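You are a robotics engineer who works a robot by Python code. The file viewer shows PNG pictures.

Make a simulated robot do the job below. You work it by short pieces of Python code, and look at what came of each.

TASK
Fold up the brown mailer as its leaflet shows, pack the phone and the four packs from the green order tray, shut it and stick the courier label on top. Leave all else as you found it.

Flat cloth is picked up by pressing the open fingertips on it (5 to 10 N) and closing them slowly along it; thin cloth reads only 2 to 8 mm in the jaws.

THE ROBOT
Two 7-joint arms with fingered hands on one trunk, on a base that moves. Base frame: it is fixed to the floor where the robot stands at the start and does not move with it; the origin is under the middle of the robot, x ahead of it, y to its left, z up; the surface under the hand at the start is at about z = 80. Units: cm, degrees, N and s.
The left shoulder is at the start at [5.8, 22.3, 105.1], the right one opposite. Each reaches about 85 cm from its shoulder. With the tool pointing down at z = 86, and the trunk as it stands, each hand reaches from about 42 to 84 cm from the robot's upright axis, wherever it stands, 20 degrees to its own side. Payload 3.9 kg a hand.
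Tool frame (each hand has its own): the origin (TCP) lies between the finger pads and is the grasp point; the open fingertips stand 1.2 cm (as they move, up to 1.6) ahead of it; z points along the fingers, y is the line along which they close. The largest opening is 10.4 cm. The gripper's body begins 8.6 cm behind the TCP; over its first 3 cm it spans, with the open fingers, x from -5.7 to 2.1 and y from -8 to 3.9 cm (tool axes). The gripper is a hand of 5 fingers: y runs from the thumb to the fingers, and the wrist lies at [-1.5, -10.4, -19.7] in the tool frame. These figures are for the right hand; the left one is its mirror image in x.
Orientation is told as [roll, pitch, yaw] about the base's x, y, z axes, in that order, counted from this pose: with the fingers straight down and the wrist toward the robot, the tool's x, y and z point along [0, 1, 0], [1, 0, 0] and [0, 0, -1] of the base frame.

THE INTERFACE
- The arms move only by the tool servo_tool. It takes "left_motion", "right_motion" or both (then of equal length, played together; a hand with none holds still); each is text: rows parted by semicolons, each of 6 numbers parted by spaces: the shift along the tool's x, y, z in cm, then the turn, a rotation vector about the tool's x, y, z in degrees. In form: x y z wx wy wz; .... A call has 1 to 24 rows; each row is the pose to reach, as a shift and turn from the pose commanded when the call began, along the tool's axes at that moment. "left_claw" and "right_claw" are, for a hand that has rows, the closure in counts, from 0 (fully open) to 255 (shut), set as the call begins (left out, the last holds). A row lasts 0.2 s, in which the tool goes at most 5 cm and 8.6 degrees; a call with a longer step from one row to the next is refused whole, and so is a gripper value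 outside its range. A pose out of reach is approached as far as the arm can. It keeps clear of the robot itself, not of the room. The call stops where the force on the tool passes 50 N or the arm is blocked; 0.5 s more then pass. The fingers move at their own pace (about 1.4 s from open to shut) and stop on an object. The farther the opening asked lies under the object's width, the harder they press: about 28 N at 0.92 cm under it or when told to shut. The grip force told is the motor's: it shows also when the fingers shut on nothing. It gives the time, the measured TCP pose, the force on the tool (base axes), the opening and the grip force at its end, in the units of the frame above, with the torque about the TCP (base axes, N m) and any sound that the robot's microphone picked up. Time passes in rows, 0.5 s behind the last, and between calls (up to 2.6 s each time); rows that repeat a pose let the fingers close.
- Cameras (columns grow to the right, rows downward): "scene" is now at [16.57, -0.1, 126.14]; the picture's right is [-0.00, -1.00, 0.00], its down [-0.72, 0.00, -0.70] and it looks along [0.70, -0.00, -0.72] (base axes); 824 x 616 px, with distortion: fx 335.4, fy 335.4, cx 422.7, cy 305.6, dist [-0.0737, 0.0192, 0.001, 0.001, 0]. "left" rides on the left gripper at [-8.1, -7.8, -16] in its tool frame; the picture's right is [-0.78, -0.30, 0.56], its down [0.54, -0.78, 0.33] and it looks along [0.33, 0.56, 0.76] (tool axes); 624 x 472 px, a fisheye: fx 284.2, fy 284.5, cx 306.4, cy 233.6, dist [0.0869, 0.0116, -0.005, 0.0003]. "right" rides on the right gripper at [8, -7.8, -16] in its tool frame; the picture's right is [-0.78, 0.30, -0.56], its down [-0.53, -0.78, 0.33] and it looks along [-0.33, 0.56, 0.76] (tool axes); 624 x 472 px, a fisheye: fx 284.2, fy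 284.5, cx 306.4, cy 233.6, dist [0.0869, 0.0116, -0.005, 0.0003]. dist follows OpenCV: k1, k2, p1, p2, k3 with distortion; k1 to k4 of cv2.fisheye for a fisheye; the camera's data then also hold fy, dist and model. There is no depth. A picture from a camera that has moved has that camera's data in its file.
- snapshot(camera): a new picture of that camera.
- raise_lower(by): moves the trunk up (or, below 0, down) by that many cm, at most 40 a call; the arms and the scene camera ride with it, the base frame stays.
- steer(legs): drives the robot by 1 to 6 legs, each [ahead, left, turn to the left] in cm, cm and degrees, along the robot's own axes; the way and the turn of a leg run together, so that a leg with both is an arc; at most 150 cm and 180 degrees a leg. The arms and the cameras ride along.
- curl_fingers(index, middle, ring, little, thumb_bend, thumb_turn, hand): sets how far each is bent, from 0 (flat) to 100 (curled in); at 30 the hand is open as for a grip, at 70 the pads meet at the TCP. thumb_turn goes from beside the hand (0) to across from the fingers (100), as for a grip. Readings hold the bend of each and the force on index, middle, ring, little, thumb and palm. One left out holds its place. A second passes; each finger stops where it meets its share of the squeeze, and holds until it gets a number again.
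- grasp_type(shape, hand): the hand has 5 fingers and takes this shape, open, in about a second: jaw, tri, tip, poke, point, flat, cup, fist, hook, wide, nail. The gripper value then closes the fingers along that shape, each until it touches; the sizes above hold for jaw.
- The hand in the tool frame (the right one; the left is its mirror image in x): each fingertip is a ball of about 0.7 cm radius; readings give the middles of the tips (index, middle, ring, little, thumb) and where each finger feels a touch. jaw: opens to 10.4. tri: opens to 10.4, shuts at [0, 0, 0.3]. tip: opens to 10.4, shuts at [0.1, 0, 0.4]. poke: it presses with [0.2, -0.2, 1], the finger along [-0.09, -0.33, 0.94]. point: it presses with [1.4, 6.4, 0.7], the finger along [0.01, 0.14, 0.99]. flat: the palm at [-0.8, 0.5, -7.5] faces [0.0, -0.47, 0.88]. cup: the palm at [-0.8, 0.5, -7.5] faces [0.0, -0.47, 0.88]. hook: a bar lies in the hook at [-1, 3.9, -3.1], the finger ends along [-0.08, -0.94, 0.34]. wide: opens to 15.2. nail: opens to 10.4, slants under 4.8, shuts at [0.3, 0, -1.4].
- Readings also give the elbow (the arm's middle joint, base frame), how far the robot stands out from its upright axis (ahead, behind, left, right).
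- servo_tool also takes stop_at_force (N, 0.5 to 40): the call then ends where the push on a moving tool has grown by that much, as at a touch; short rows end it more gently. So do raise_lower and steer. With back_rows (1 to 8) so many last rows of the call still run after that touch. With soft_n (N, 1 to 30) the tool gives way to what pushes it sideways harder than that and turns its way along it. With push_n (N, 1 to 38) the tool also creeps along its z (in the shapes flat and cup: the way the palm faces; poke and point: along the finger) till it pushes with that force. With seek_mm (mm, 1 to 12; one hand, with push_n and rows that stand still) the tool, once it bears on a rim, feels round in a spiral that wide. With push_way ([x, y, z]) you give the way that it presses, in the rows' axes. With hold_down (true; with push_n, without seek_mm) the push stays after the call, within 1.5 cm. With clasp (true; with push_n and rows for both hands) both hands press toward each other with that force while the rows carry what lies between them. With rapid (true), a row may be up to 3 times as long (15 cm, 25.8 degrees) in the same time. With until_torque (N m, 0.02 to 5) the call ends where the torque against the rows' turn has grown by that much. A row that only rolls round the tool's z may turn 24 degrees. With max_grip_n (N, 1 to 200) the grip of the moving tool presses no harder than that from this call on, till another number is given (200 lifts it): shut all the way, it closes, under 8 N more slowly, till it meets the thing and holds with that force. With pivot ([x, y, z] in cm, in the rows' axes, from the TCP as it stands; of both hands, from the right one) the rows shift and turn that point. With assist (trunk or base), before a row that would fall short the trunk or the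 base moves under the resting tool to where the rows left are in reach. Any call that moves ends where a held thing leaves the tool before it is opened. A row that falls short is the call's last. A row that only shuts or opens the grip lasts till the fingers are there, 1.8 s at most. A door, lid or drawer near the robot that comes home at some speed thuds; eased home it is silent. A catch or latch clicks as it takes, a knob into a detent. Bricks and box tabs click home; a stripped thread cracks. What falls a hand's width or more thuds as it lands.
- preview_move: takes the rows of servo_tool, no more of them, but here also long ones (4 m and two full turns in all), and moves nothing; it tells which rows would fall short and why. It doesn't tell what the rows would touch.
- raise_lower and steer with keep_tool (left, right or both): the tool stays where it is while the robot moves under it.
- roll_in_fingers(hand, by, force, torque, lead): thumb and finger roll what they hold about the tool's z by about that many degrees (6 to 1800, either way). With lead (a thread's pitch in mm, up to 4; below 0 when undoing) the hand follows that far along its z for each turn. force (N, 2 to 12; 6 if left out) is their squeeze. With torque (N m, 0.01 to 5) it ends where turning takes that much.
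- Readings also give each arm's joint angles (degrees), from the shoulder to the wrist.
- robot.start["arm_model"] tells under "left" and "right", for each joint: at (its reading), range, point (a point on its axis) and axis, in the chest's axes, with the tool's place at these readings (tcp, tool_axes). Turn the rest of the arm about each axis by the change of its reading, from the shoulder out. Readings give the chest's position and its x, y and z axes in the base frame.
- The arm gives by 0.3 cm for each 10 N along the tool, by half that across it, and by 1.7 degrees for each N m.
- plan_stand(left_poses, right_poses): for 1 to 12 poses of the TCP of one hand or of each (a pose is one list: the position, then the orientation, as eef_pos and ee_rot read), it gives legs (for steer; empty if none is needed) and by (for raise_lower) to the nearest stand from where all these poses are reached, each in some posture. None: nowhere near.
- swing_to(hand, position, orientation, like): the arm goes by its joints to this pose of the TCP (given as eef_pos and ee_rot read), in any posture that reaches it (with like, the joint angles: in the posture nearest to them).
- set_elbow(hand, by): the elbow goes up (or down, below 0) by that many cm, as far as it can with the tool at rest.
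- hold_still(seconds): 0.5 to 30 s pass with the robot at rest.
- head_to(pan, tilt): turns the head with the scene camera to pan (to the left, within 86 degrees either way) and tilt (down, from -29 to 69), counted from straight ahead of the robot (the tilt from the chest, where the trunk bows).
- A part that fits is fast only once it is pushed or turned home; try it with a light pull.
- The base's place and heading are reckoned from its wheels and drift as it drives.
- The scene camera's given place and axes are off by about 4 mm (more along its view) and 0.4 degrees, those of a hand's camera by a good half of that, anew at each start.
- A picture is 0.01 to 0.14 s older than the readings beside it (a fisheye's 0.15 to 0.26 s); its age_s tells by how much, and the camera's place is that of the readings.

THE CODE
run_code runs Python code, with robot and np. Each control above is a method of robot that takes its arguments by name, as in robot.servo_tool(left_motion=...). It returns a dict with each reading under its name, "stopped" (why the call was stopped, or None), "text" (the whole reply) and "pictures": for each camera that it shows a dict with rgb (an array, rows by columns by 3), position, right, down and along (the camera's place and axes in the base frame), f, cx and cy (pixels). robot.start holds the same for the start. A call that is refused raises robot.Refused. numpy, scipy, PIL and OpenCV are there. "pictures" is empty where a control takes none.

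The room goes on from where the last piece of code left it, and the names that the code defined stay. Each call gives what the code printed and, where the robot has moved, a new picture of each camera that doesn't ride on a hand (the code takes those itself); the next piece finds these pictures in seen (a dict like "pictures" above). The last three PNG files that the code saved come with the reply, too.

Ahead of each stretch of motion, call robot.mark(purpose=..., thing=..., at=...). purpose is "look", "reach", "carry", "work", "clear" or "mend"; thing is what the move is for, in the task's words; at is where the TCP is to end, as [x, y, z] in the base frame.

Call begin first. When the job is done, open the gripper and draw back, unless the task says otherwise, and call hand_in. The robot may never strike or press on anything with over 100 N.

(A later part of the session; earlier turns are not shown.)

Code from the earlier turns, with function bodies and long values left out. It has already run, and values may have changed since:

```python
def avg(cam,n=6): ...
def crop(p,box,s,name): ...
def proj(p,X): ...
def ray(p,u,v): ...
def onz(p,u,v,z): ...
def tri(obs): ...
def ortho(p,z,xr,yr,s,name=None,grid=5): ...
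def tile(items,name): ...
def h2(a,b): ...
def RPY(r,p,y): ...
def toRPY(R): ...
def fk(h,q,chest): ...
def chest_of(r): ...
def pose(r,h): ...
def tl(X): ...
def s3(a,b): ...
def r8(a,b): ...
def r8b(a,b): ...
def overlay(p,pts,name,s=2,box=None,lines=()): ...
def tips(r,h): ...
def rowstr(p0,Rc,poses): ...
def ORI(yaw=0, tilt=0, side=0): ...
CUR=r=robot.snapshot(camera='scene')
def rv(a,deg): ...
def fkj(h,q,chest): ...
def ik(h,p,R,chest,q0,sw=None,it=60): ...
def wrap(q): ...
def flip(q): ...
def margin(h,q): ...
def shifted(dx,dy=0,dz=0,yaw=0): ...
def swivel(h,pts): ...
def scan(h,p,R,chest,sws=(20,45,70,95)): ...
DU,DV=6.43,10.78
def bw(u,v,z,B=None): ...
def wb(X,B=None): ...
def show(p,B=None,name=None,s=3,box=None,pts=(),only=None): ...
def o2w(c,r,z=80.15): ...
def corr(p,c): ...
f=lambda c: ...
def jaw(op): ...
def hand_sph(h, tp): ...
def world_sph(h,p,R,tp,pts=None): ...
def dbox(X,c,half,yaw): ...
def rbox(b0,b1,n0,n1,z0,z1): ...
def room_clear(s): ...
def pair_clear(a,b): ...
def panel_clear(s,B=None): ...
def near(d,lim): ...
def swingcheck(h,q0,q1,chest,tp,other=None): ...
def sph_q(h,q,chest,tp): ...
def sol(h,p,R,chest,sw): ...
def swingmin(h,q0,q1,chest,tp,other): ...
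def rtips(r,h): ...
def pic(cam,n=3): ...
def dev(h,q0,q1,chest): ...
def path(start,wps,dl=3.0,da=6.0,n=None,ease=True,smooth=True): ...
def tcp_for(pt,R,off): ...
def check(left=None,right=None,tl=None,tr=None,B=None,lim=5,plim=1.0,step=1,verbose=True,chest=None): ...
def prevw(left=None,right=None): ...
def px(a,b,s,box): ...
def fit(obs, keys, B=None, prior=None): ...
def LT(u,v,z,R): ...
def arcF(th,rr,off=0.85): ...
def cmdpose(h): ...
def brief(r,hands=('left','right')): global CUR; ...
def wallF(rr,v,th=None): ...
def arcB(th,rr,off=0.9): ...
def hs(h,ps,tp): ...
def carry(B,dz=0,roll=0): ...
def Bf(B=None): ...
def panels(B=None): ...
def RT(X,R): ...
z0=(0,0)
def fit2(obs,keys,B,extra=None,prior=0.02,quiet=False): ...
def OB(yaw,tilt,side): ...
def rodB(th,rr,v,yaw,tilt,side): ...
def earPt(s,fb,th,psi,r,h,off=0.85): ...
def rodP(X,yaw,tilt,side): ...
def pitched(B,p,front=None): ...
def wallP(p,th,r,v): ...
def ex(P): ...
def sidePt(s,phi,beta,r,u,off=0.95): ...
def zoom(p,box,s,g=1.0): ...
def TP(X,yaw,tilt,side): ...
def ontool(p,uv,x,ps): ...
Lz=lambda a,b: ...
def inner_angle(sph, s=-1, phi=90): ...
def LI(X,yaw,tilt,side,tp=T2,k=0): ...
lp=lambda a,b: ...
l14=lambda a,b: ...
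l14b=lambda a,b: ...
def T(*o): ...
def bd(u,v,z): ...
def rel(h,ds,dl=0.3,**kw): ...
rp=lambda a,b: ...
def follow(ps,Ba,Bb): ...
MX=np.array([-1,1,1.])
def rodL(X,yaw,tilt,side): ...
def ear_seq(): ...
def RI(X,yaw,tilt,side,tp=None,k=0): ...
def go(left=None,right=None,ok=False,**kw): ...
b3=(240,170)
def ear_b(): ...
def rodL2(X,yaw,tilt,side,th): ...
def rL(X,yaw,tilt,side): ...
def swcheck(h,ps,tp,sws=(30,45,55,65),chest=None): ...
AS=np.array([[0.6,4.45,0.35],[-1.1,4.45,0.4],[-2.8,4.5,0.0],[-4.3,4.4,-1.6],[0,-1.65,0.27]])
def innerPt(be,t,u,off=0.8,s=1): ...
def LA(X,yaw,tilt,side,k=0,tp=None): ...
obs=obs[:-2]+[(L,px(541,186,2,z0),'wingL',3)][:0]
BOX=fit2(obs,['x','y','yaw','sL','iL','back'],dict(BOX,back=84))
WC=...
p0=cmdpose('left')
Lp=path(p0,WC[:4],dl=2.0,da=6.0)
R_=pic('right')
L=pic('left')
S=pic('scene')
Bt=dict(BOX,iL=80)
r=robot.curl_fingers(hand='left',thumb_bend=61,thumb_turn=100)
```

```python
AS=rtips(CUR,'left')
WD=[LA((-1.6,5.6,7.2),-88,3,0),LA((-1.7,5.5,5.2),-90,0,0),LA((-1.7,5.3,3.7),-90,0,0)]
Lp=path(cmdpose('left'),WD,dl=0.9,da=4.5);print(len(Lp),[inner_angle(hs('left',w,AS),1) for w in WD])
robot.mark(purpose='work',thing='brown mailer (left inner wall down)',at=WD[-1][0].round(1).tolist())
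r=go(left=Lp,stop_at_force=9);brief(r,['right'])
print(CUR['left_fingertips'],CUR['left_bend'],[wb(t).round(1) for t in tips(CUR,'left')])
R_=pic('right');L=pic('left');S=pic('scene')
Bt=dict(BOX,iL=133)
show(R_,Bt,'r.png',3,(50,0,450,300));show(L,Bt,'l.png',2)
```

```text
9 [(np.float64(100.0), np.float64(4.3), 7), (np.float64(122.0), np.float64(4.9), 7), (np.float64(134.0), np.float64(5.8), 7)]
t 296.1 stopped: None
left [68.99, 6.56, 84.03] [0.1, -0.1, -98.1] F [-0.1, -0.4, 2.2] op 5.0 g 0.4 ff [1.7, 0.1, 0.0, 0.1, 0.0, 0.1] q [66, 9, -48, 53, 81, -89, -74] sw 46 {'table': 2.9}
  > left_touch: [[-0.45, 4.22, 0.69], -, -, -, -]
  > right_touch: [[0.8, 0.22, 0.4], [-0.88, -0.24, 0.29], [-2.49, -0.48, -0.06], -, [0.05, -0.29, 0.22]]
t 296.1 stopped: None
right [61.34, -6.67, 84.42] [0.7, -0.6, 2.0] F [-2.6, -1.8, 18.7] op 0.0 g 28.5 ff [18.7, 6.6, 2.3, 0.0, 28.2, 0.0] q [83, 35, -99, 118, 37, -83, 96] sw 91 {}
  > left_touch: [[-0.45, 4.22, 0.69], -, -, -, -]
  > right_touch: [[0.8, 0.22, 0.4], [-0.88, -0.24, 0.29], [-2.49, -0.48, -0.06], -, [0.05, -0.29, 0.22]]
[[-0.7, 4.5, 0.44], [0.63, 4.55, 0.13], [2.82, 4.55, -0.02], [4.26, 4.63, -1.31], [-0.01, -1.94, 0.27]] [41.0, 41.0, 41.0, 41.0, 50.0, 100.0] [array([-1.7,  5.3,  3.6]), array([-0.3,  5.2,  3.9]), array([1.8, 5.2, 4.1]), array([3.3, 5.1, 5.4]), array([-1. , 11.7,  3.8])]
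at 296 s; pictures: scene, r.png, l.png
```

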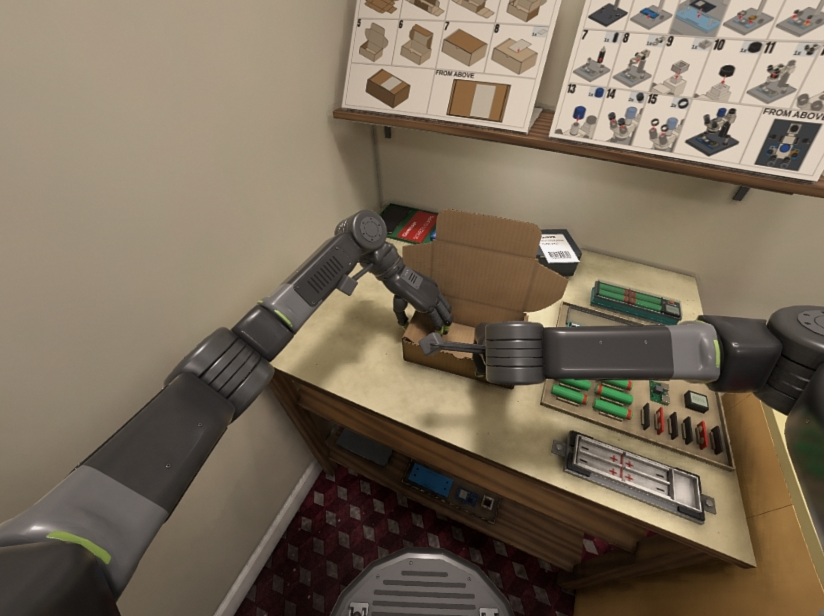

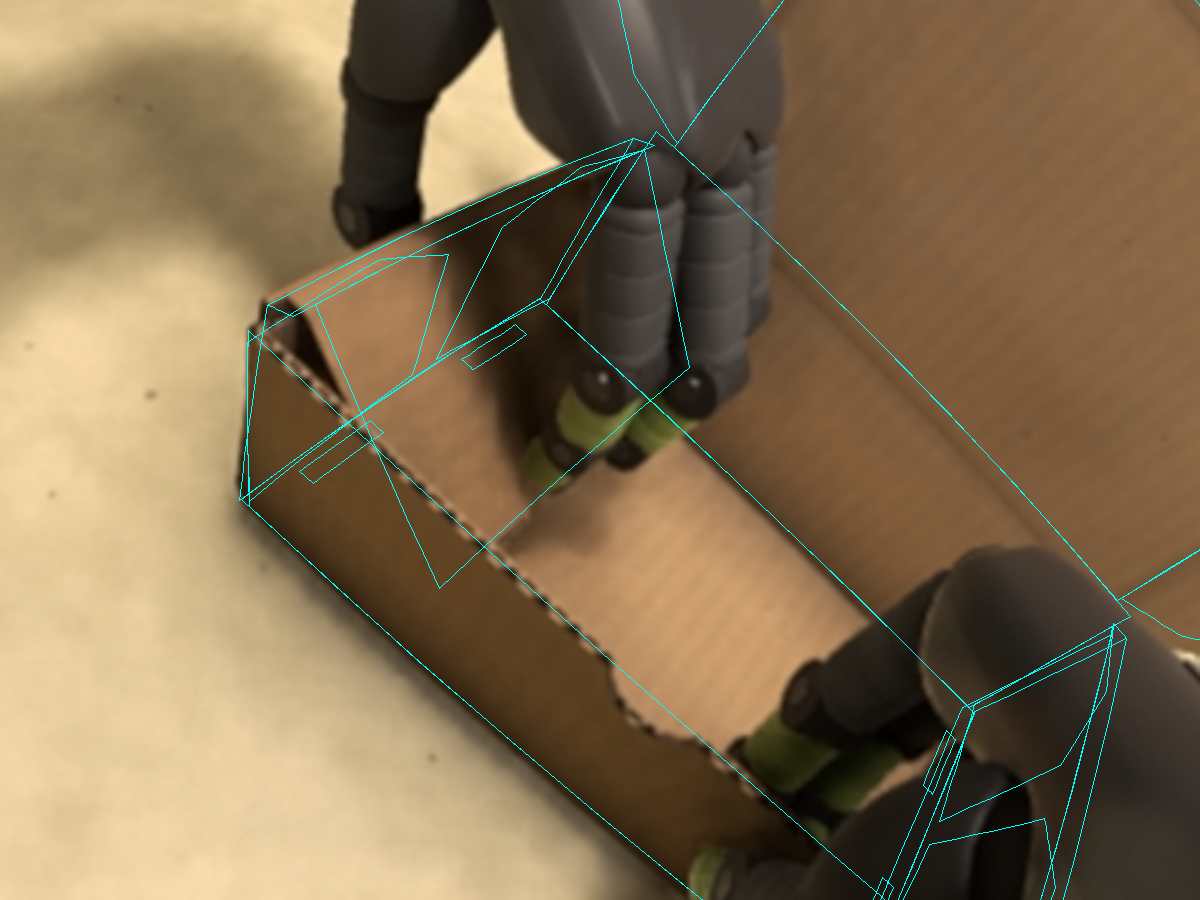

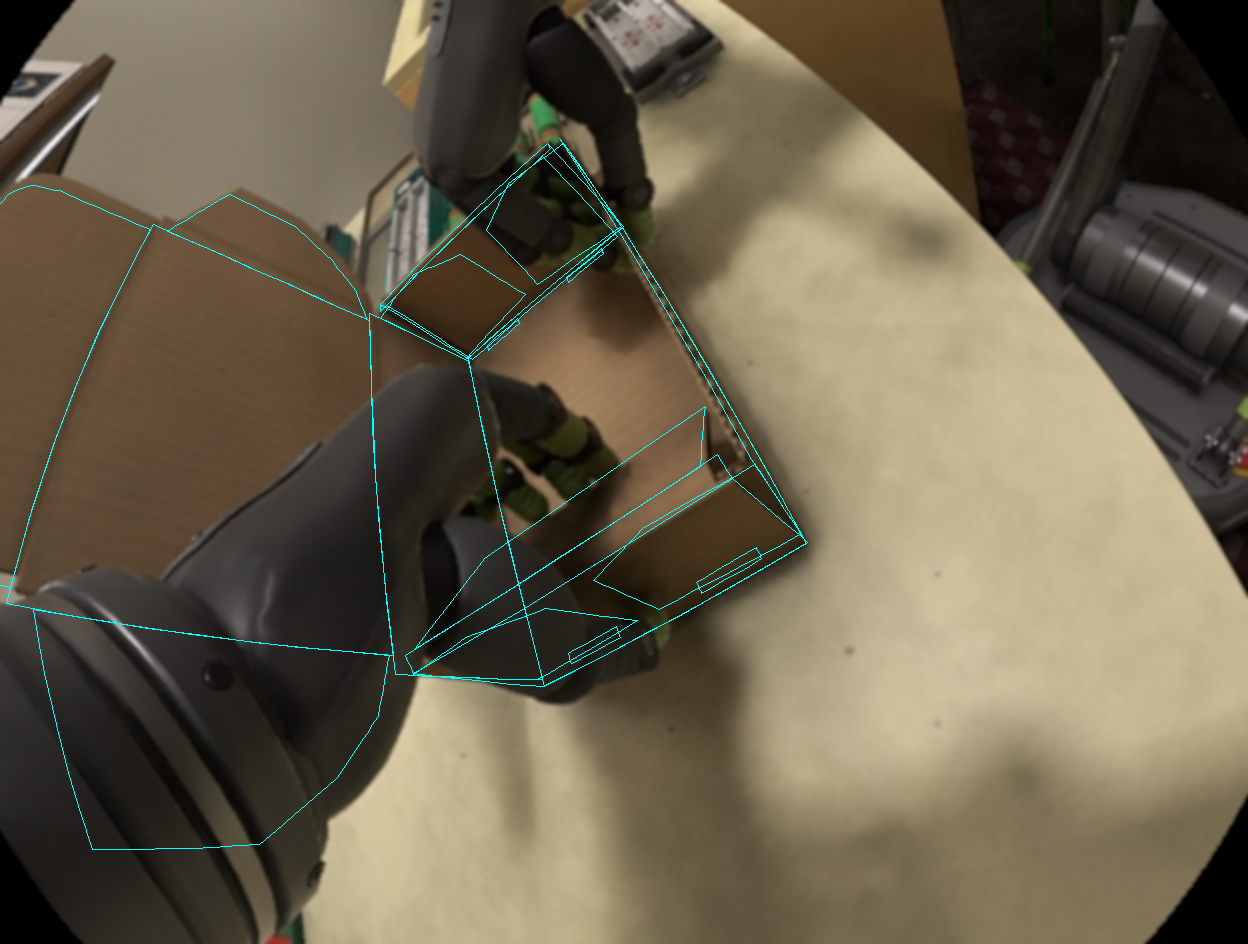

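```python
robot.mark(purpose='work',thing='brown mailer (press the left inner wall home)',at=pose(CUR,'left')[0].round(1).tolist())
r=robot.curl_fingers(hand='left',index=82,middle=82,ring=82,little=82);brief(r)
print(CUR['left_fingertips'],CUR['left_bend'],[wb(t).round(1) for t in tips(CUR,'left')])
R_=pic('right');L=pic('left')
Bt=dict(BOX,iL=170)
show(R_,Bt,'r.png',3,(50,0,450,300));show(L,Bt,'l.png',2)
```

```text
t 297.5 stopped: None
left [68.9, 6.26, 83.95] [0.0, -0.1, -98.4] F [-0.66, -2.59, 0.58] op 3.6 g 7.2 ff [0.0, 6.0, 4.7, 0.0, 3.8, 0.0] q [66, 9, -48, 53, 81, -89, -74] sw 46 {'table': 2.8}
right [61.44, -6.4, 84.29] [0.7, -0.7, 2.1] F [-1.77, 0.33, 17.02] op 0.0 g 27.7 ff [18.2, 7.2, 3.2, 0.0, 27.0, 0.1] q [83, 35, -99, 118, 37, -83, 96] sw 91 {}
  > left_touch: [-, [0.45, 0.02, -0.18], [3.07, -0.05, -0.27], -, [-0.09, -1.78, 0.47]]
  > right_touch: [[0.81, 0.11, 0.42], [-0.84, -0.08, 0.29], [-2.64, -0.47, -0.08], -, [0.07, -0.3, 0.16]]
[[-0.62, 2.63, 0.42], [0.87, 0.5, -0.81], [2.71, 0.25, -0.92], [3.96, 0.52, -1.22], [-0.13, -2.41, 0.41]] [55.0, 74.0, 73.0, 71.0, 59.0, 100.0] [array([-1.6,  6.8,  3.5]), array([-0.1,  9. ,  4.8]), array([1.7, 9.2, 4.9]), array([3. , 8.9, 5.2]), array([-1.1, 11.9,  3.5])]
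at 298 s; pictures: scene, r.png, l.png
```

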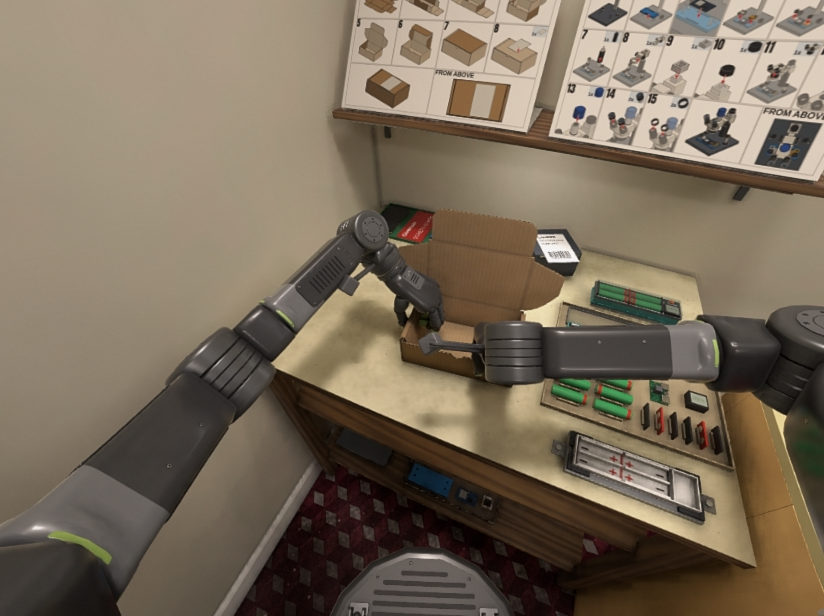

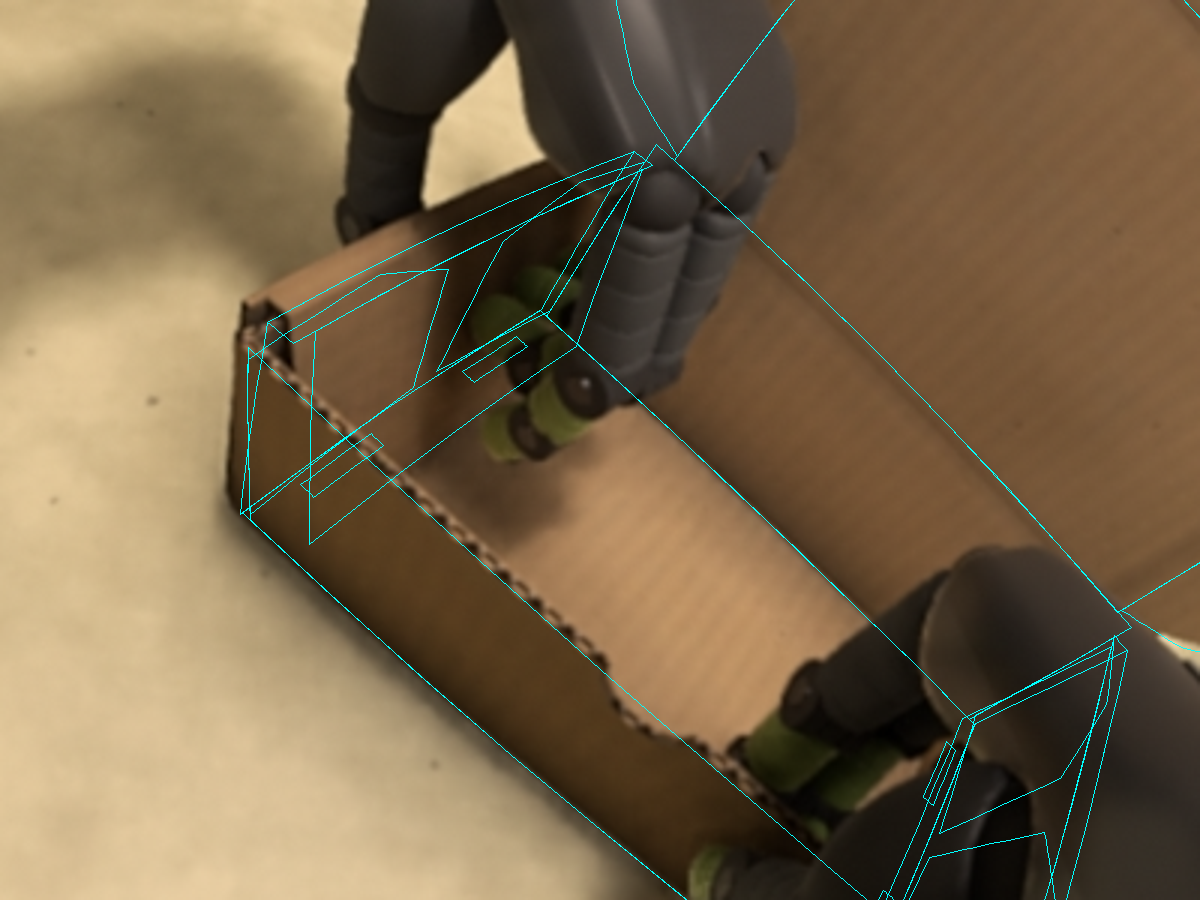

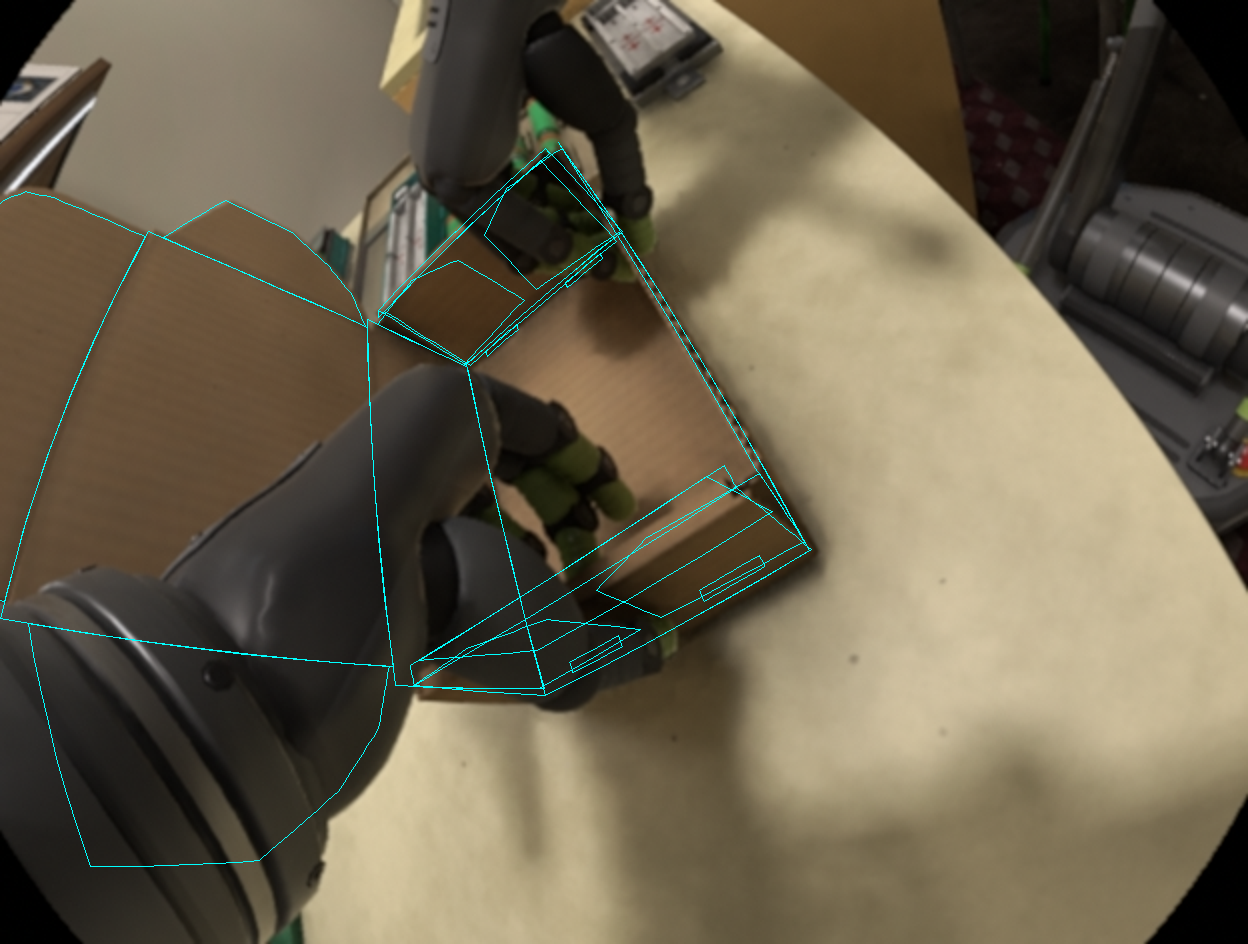

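```python
r=robot.curl_fingers(hand='left',index=82);brief(r)
print(CUR['left_fingertips'],CUR['left_bend'],[wb(t).round(1) for t in tips(CUR,'left')])
R_=pic('right',6);L=pic('left',6)
zoom(R_,(100,50,300,220),6,0.6).save('r.png');zoom(L,(260,190,430,330),7,0.6).save('l.png')
```

```text
t 299.1 stopped: None
left [68.89, 6.22, 83.97] [-0.2, 0.2, -98.6] F [-3.33, -4.46, 0.97] op 0.87 g 5.9 ff [4.0, 2.1, 4.0, 0.0, 1.5, 0.1] q [66, 9, -48, 53, 81, -89, -74] sw 46 {}
right [61.52, -6.53, 84.17] [0.9, -0.8, 2.2] F [1.49, 2.71, 17.29] op 0.0 g 28.1 ff [18.7, 7.4, 3.1, 0.0, 26.9, 0.0] q [82, 35, -99, 118, 37, -82, 96] sw 91 {}
  > left_touch: [[-0.5, -0.89, -0.66], [1.32, -1.02, -1.01], [2.5, -0.89, -1.33], -, [-0.01, -1.94, 0.25]]
  > right_touch: [[0.8, 0.18, 0.57], [-0.92, -0.07, 0.26], [-2.6, -0.4, -0.01], -, [0.23, -0.2, 0.21]]
[[-0.5, -0.42, -0.55], [1.0, -0.34, -1.35], [2.47, -0.52, -1.53], [3.56, -0.54, -1.94], [-0.04, -2.47, 0.21]] [76.0, 78.0, 77.0, 77.0, 58.0, 100.0] [array([-1.5,  9.9,  4.5]), array([-0. ,  9.8,  5.3]), array([1.5, 9.9, 5.5]), array([2.6, 9.9, 5.9]), array([-1. , 11.9,  3.8])]
at 299 s; pictures: scene, r.png, l.png
```

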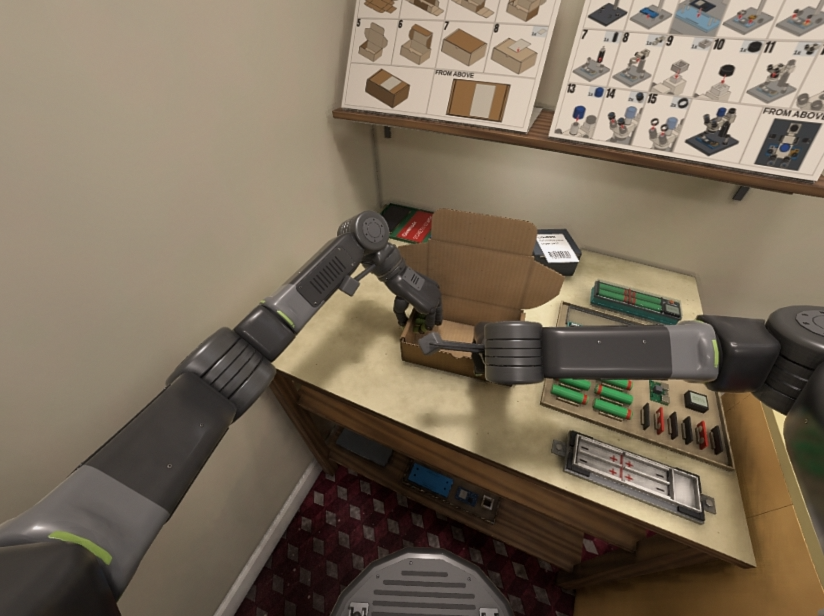

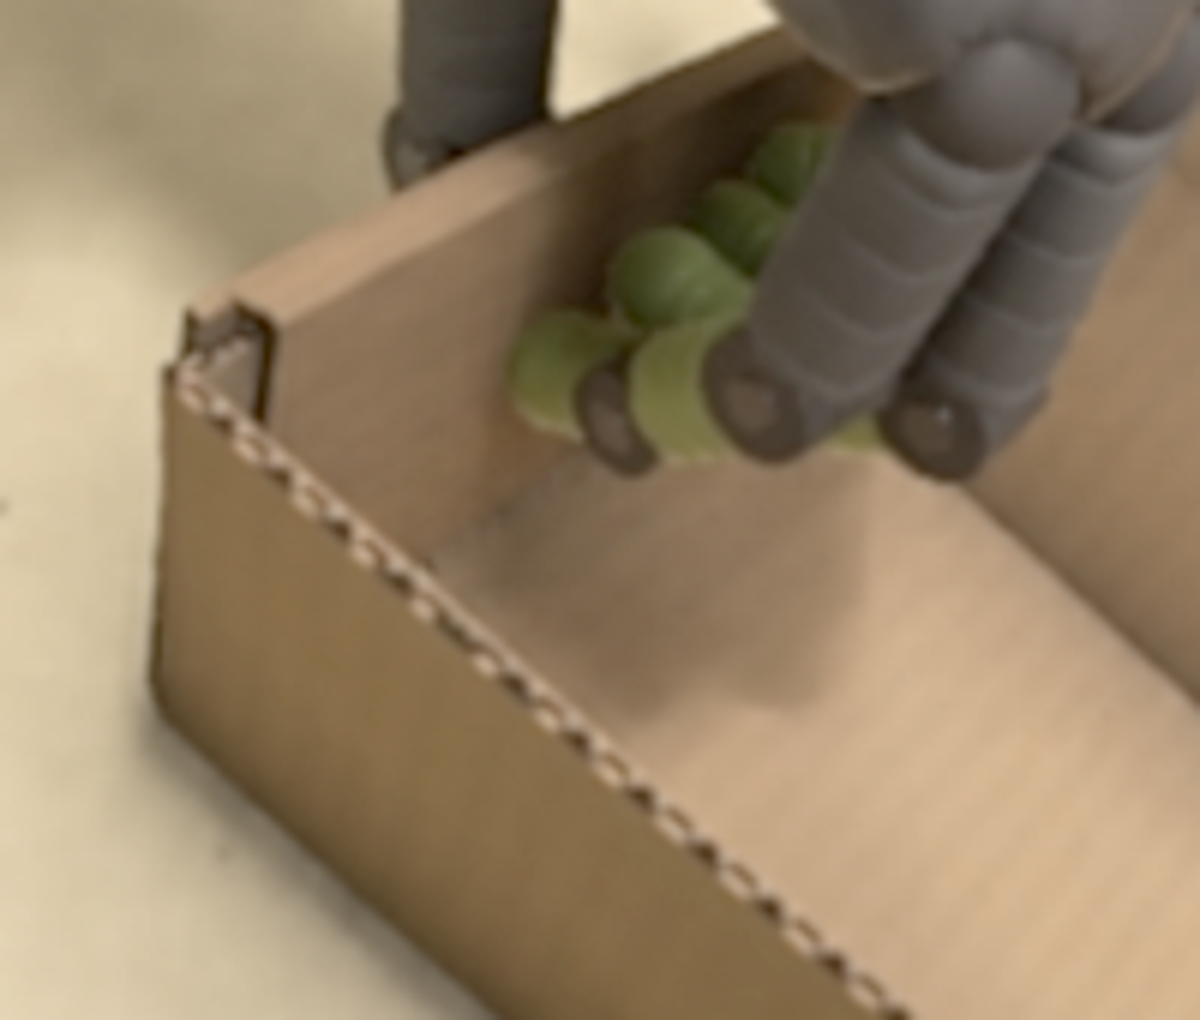

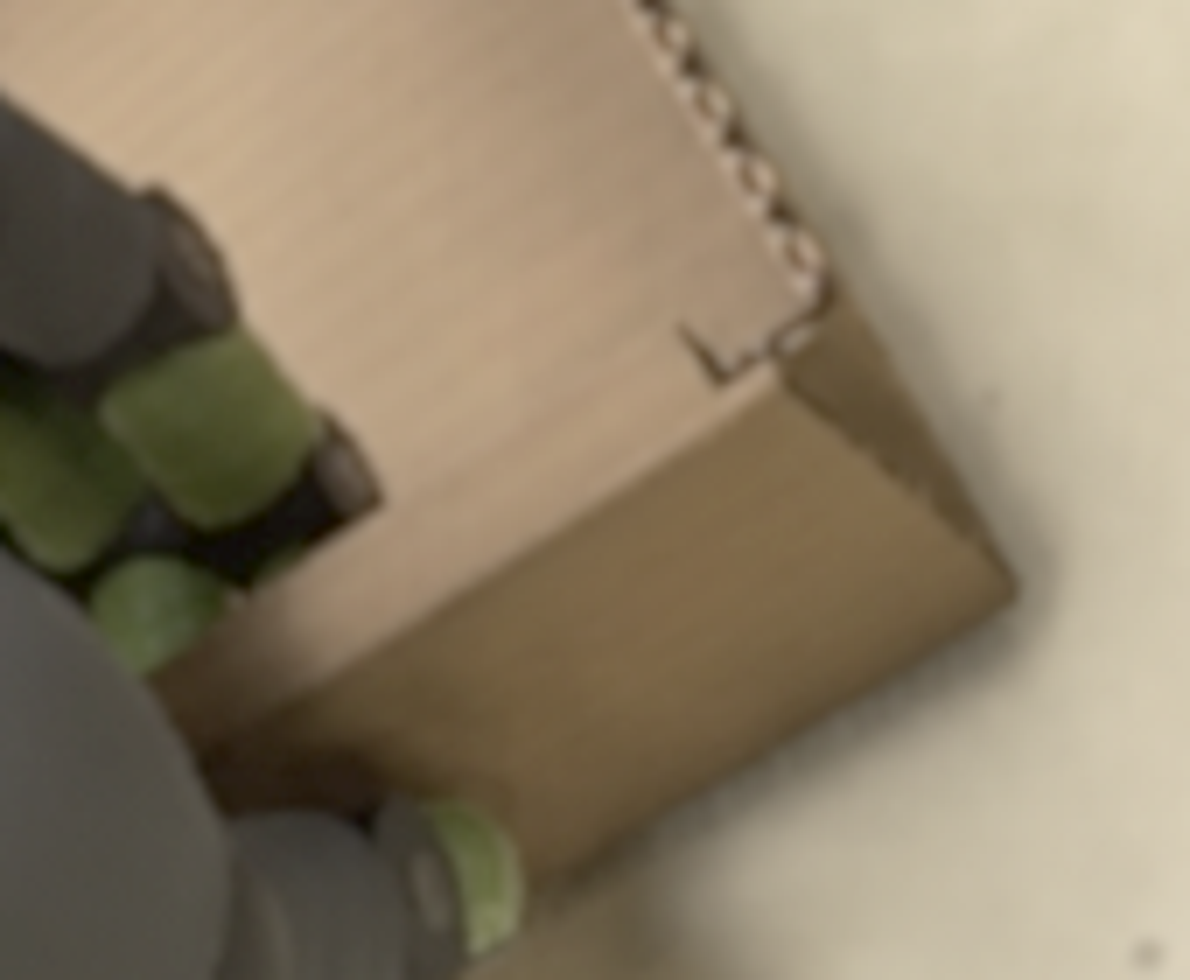

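```python
pl=rel('left',[bd(0,-0.15,-1.7)],dl=0.25)
robot.mark(purpose='work',thing='brown mailer (press the left inner wall home)',at=pl[-1][0].round(1).tolist())
r=go(left=pl+[pl[-1]],stop_at_force=14);brief(r,['right'])
print(CUR['left_fingertips'],CUR['left_bend'],[wb(t).round(1) for t in tips(CUR,'left')])
R_=pic('right',6);L=pic('left',6)
zoom(R_,(100,50,300,220),6,0.6).save('r.png');zoom(L,(260,170,430,310),7,0.6).save('l.png')
```

```text
t 301.1 stopped: stopped in row 7 (left hand): the force on the tool changed by as much as was asked; the commanded pose now lies on the row's line, as far along as the tool got
left [68.86, 6.02, 83.54] [0.1, 1.1, -98.9] F [-2.9, -2.2, 2.3] op 0.85 g 18.1 ff [6.8, 5.5, 7.0, 0.0, 15.9, 0.0] q [66, 8, -48, 52, 80, -88, -74] sw 46 {'table': 2.3}
  > left_touch: [[-0.54, -1.09, -0.75], [1.29, -1.21, -1.14], [2.62, -1.16, -1.23], -, [0.07, -2.0, 0.4]]
  > right_touch: [[0.82, 0.18, 0.49], [-0.87, -0.1, 0.39], [-2.72, -0.41, 0.02], -, [0.24, -0.18, 0.17]]
t 301.1 stopped: stopped in row 7 (left hand): the force on the tool changed by as much as was asked; the commanded pose now lies on the row's line, as far along as the tool got
right [61.56, -6.52, 84.16] [0.9, -1.0, 2.1] F [3.1, 3.1, 18.4] op 0.0 g 27.7 ff [19.4, 7.9, 3.7, 0.0, 26.3, 0.0] q [82, 35, -99, 118, 36, -82, 96] sw 91 {}
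  > left_touch: [[-0.54, -1.09, -0.75], [1.29, -1.21, -1.14], [2.62, -1.16, -1.23], -, [0.07, -2.0, 0.4]]
  > right_touch: [[0.82, 0.18, 0.49], [-0.87, -0.1, 0.39], [-2.72, -0.41, 0.02], -, [0.24, -0.18, 0.17]]
[[-0.56, -0.59, -0.86], [1.05, -0.47, -1.61], [2.6, -0.7, -1.56], [3.61, -0.63, -2.09], [0.07, -2.52, 0.53]] [77.0, 79.0, 78.0, 77.0, 67.0, 100.0] [array([-1.6,  9.8,  4.4]), array([0. , 9.6, 5.2]), array([1.6, 9.9, 5.1]), array([2.6, 9.8, 5.6]), array([-0.9, 11.8,  3.1])]
at 301 s; pictures: scene, r.png, l.png
```

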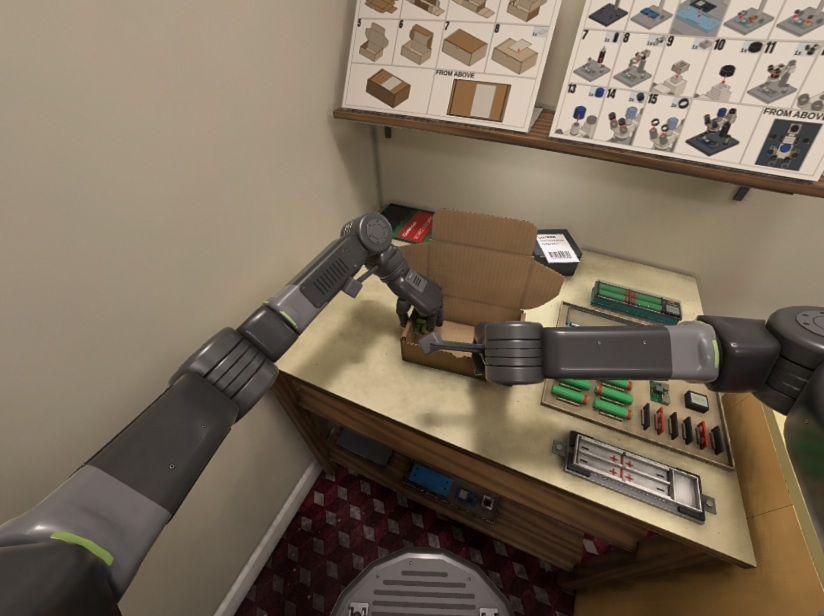

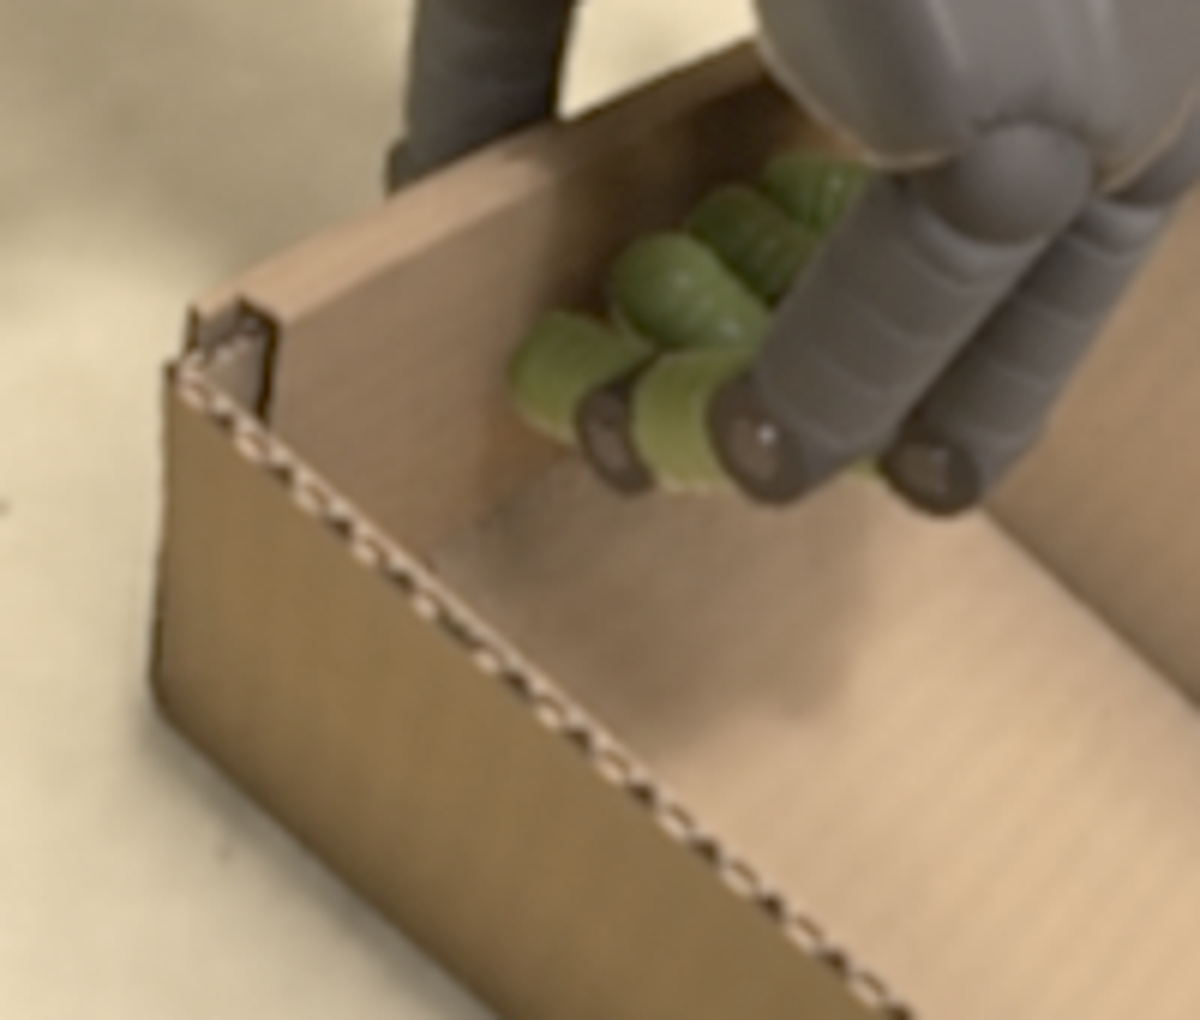

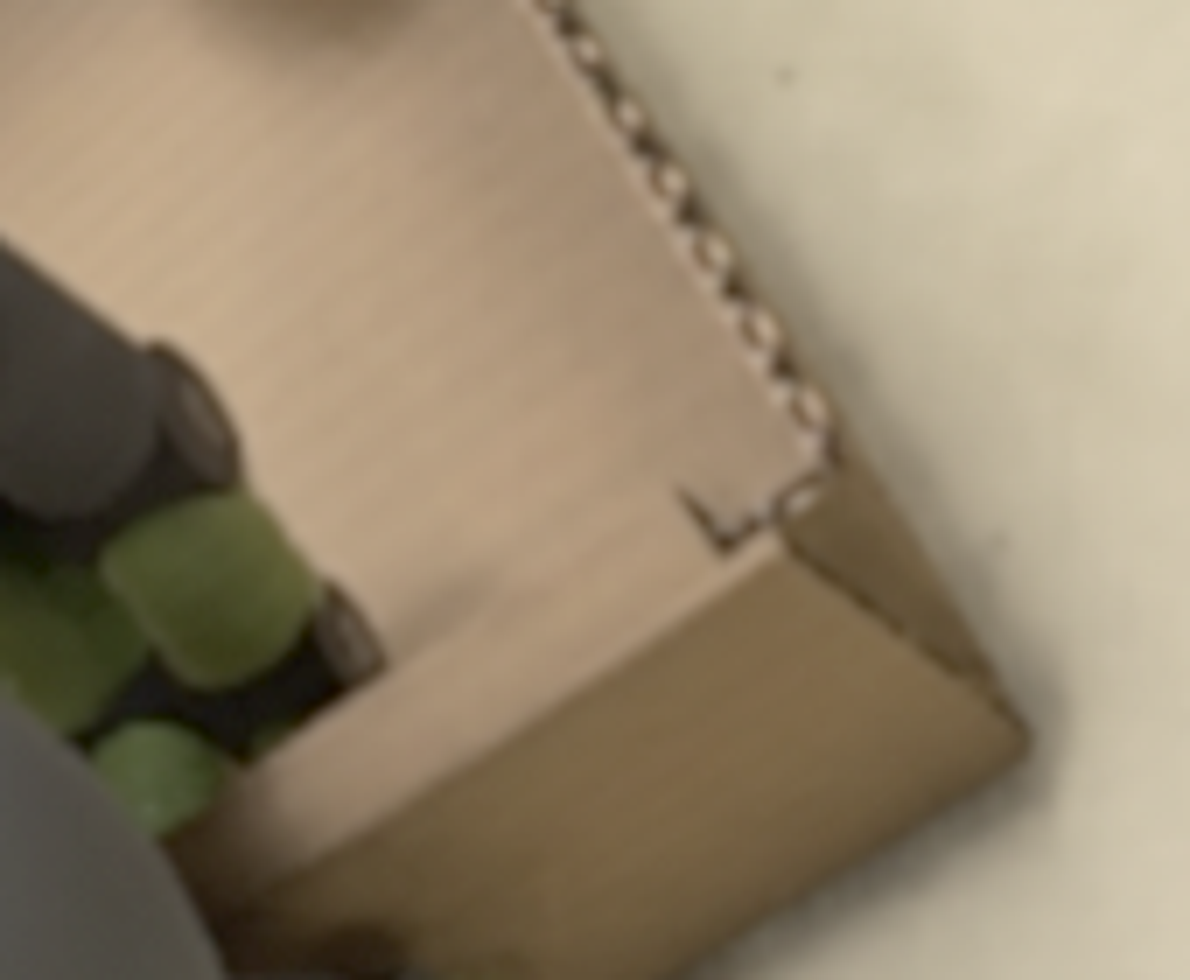

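```python
S=pic('scene',4);R_=pic('right',10);L=pic('left',10)
r6=lambda a,b:px(a,b,6,(100,50));l7=lambda a,b:px(a,b,7,(260,170))
for k,o in {'sp_in_front':((R_,*r6(280,318)),(L,*l7(680,487))),'notch':((R_,*r6(243,298)),(L,*l7(722,548))),'side_front_top':((R_,*r6(192,305)),(L,*l7(772,540))),'front_top':((R_,*r6(172,365)),(L,*l7(828,462))),'front_bot':((R_,*r6(153,685)),(L,*l7(1030,742)))}.items():
    X,res=tri(list(o));print(k,res,wb(X,BOX).round(2))
for uv in [(432,555),(480,520),(560,465)]:
    print([wb(onz(R_,*r6(*uv),z)).round(2) for z in (80.15,80.45)])
zoom(R_,(155,110,215,160),18,0.5).save('r.png');show(S,dict(BOX,iL=180),'s.png',4,(240,170,660,470))
```

```text
sp_in_front [0.01 0.01] [-6.3  10.32  7.43]
notch [0.03 0.03] [-6.32 10.81  7.27]
side_front_top [0.03 0.03] [-6.71 11.    7.27]
front_top [0. 0.] [-7.26 10.64  7.11]
front_bot [0.04 0.04] [-6.65 11.11  0.63]
[array([-2.04, 10.52,  0.15]), array([-2.25, 10.4 ,  0.45])]
[array([-1.04, 10.55,  0.15]), array([-1.26, 10.42,  0.45])]
[array([ 0.7 , 10.57,  0.15]), array([ 0.45, 10.44,  0.45])]
at 301 s; pictures: r.png, s.png
```

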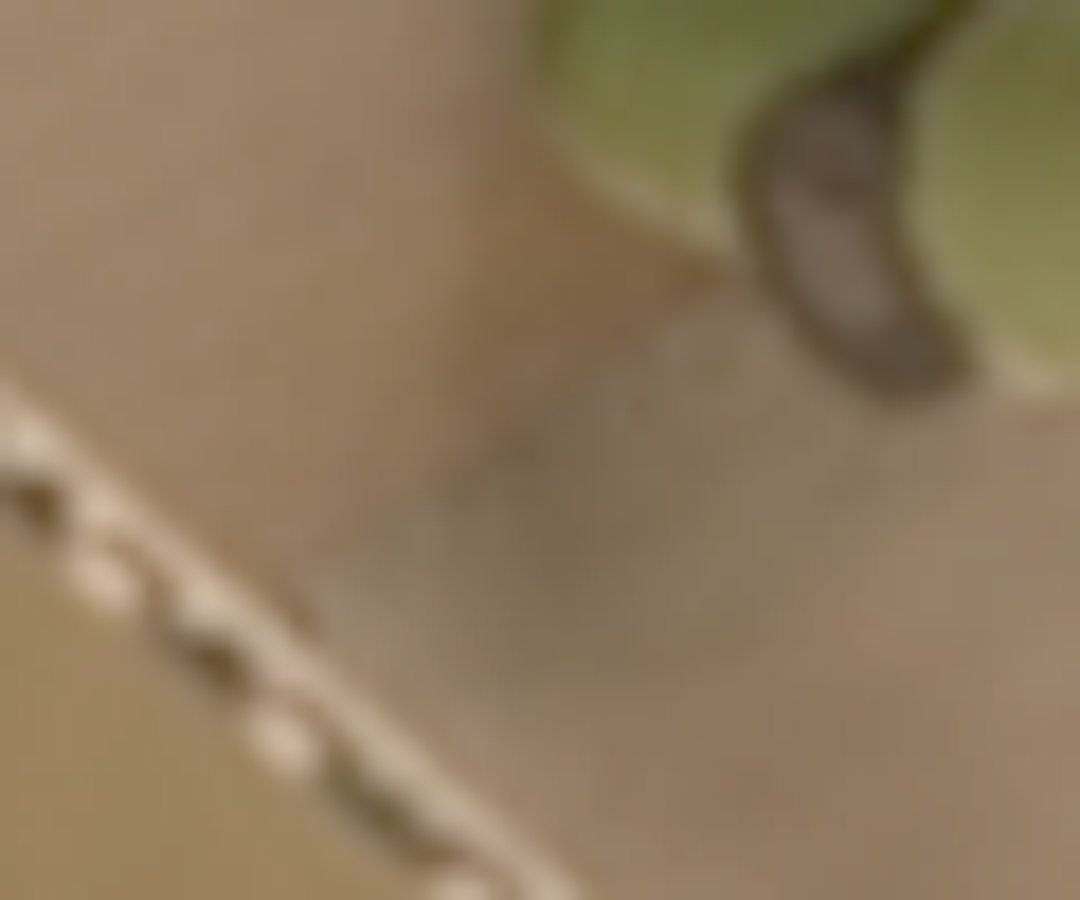

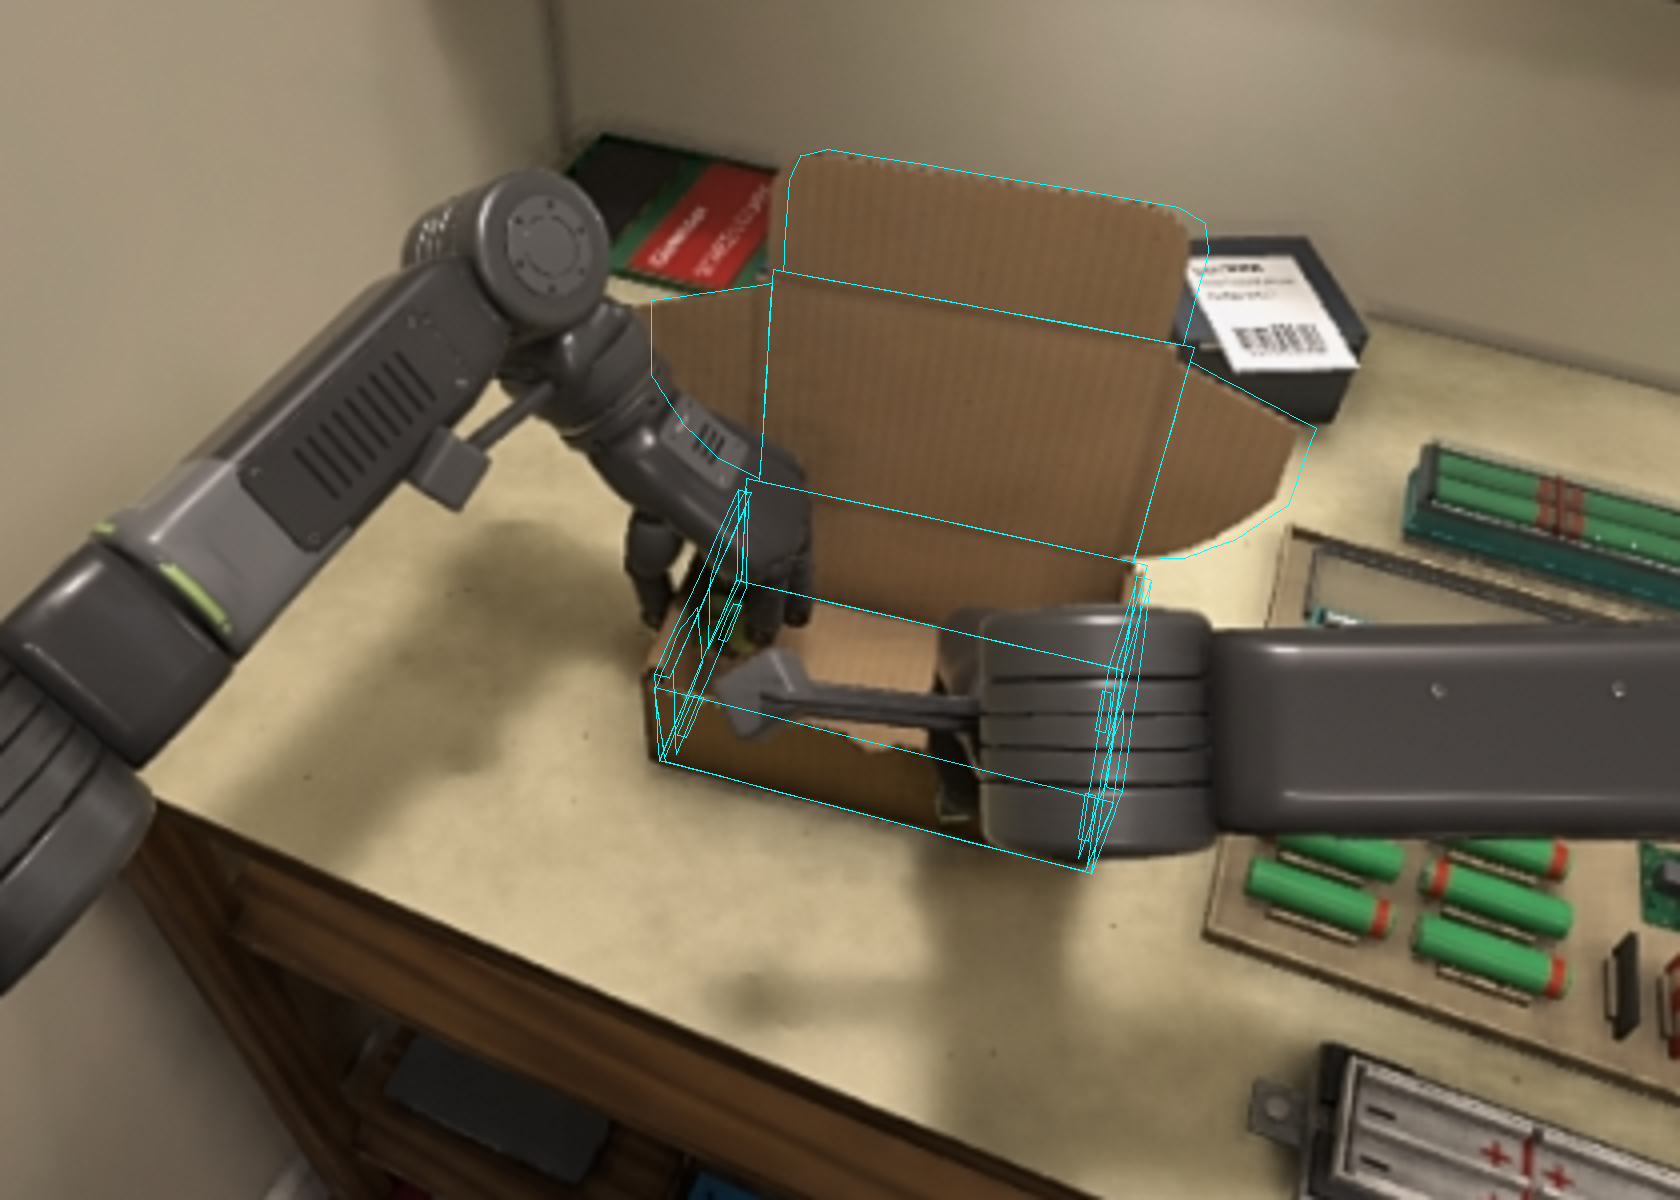

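```python
r=robot.curl_fingers(hand='left',index=76,middle=77,ring=76,little=74,thumb_bend=80);brief(r,['left'])
print(CUR['left_fingertips'],CUR['left_bend'],[wb(t).round(1) for t in tips(CUR,'left')])
if 'click' not in r['text']:
    pl=rel('left',[bd(0,0,-1.6)],dl=0.25)
    r=go(left=pl+[pl[-1]],stop_at_force=22);brief(r,['right'])
    print(CUR['left_fingertips'],CUR['left_bend'],[wb(t).round(1) for t in tips(CUR,'left')])
R_=pic('right',6);L=pic('left',6)
zoom(R_,(100,50,300,220),6,0.6).save('r.png');zoom(L,(260,170,430,310),7,0.6).save('l.png')
```

```text
t 302.1 stopped: None
left [69.04, 6.4, 83.53] [0.3, 1.0, -98.9] F [-2.18, 4.34, 3.75] op 0.62 g 19.6 ff [6.6, 4.0, 6.9, 0.0, 22.1, 0.0] q [66, 8, -48, 52, 80, -89, -74] sw 46 {'table': 2.3}
  > left_touch: [[-0.49, -0.75, -0.47], [0.66, -0.68, -0.74], [2.41, -0.85, -0.92], -, [0.13, -1.62, 0.45]]
  > right_touch: [[0.8, 0.15, 0.55], [-0.9, -0.09, 0.28], [-2.69, -0.38, 0.0], -, [0.17, -0.19, 0.19]]
  > heard: click, click
[[-0.45, -0.18, -0.41], [1.03, -0.12, -1.11], [2.5, -0.36, -1.23], [3.78, 0.1, -1.71], [0.06, -2.13, 0.53]] [75.0, 76.0, 76.0, 74.0, 68.0, 100.0] [array([-1.3,  9.8,  3.9]), array([0.1, 9.7, 4.6]), array([1.6, 9.9, 4.8]), array([2.9, 9.4, 5.3]), array([-0.8, 11.8,  3. ])]
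at 302 s; pictures: scene, r.png, l.png
```

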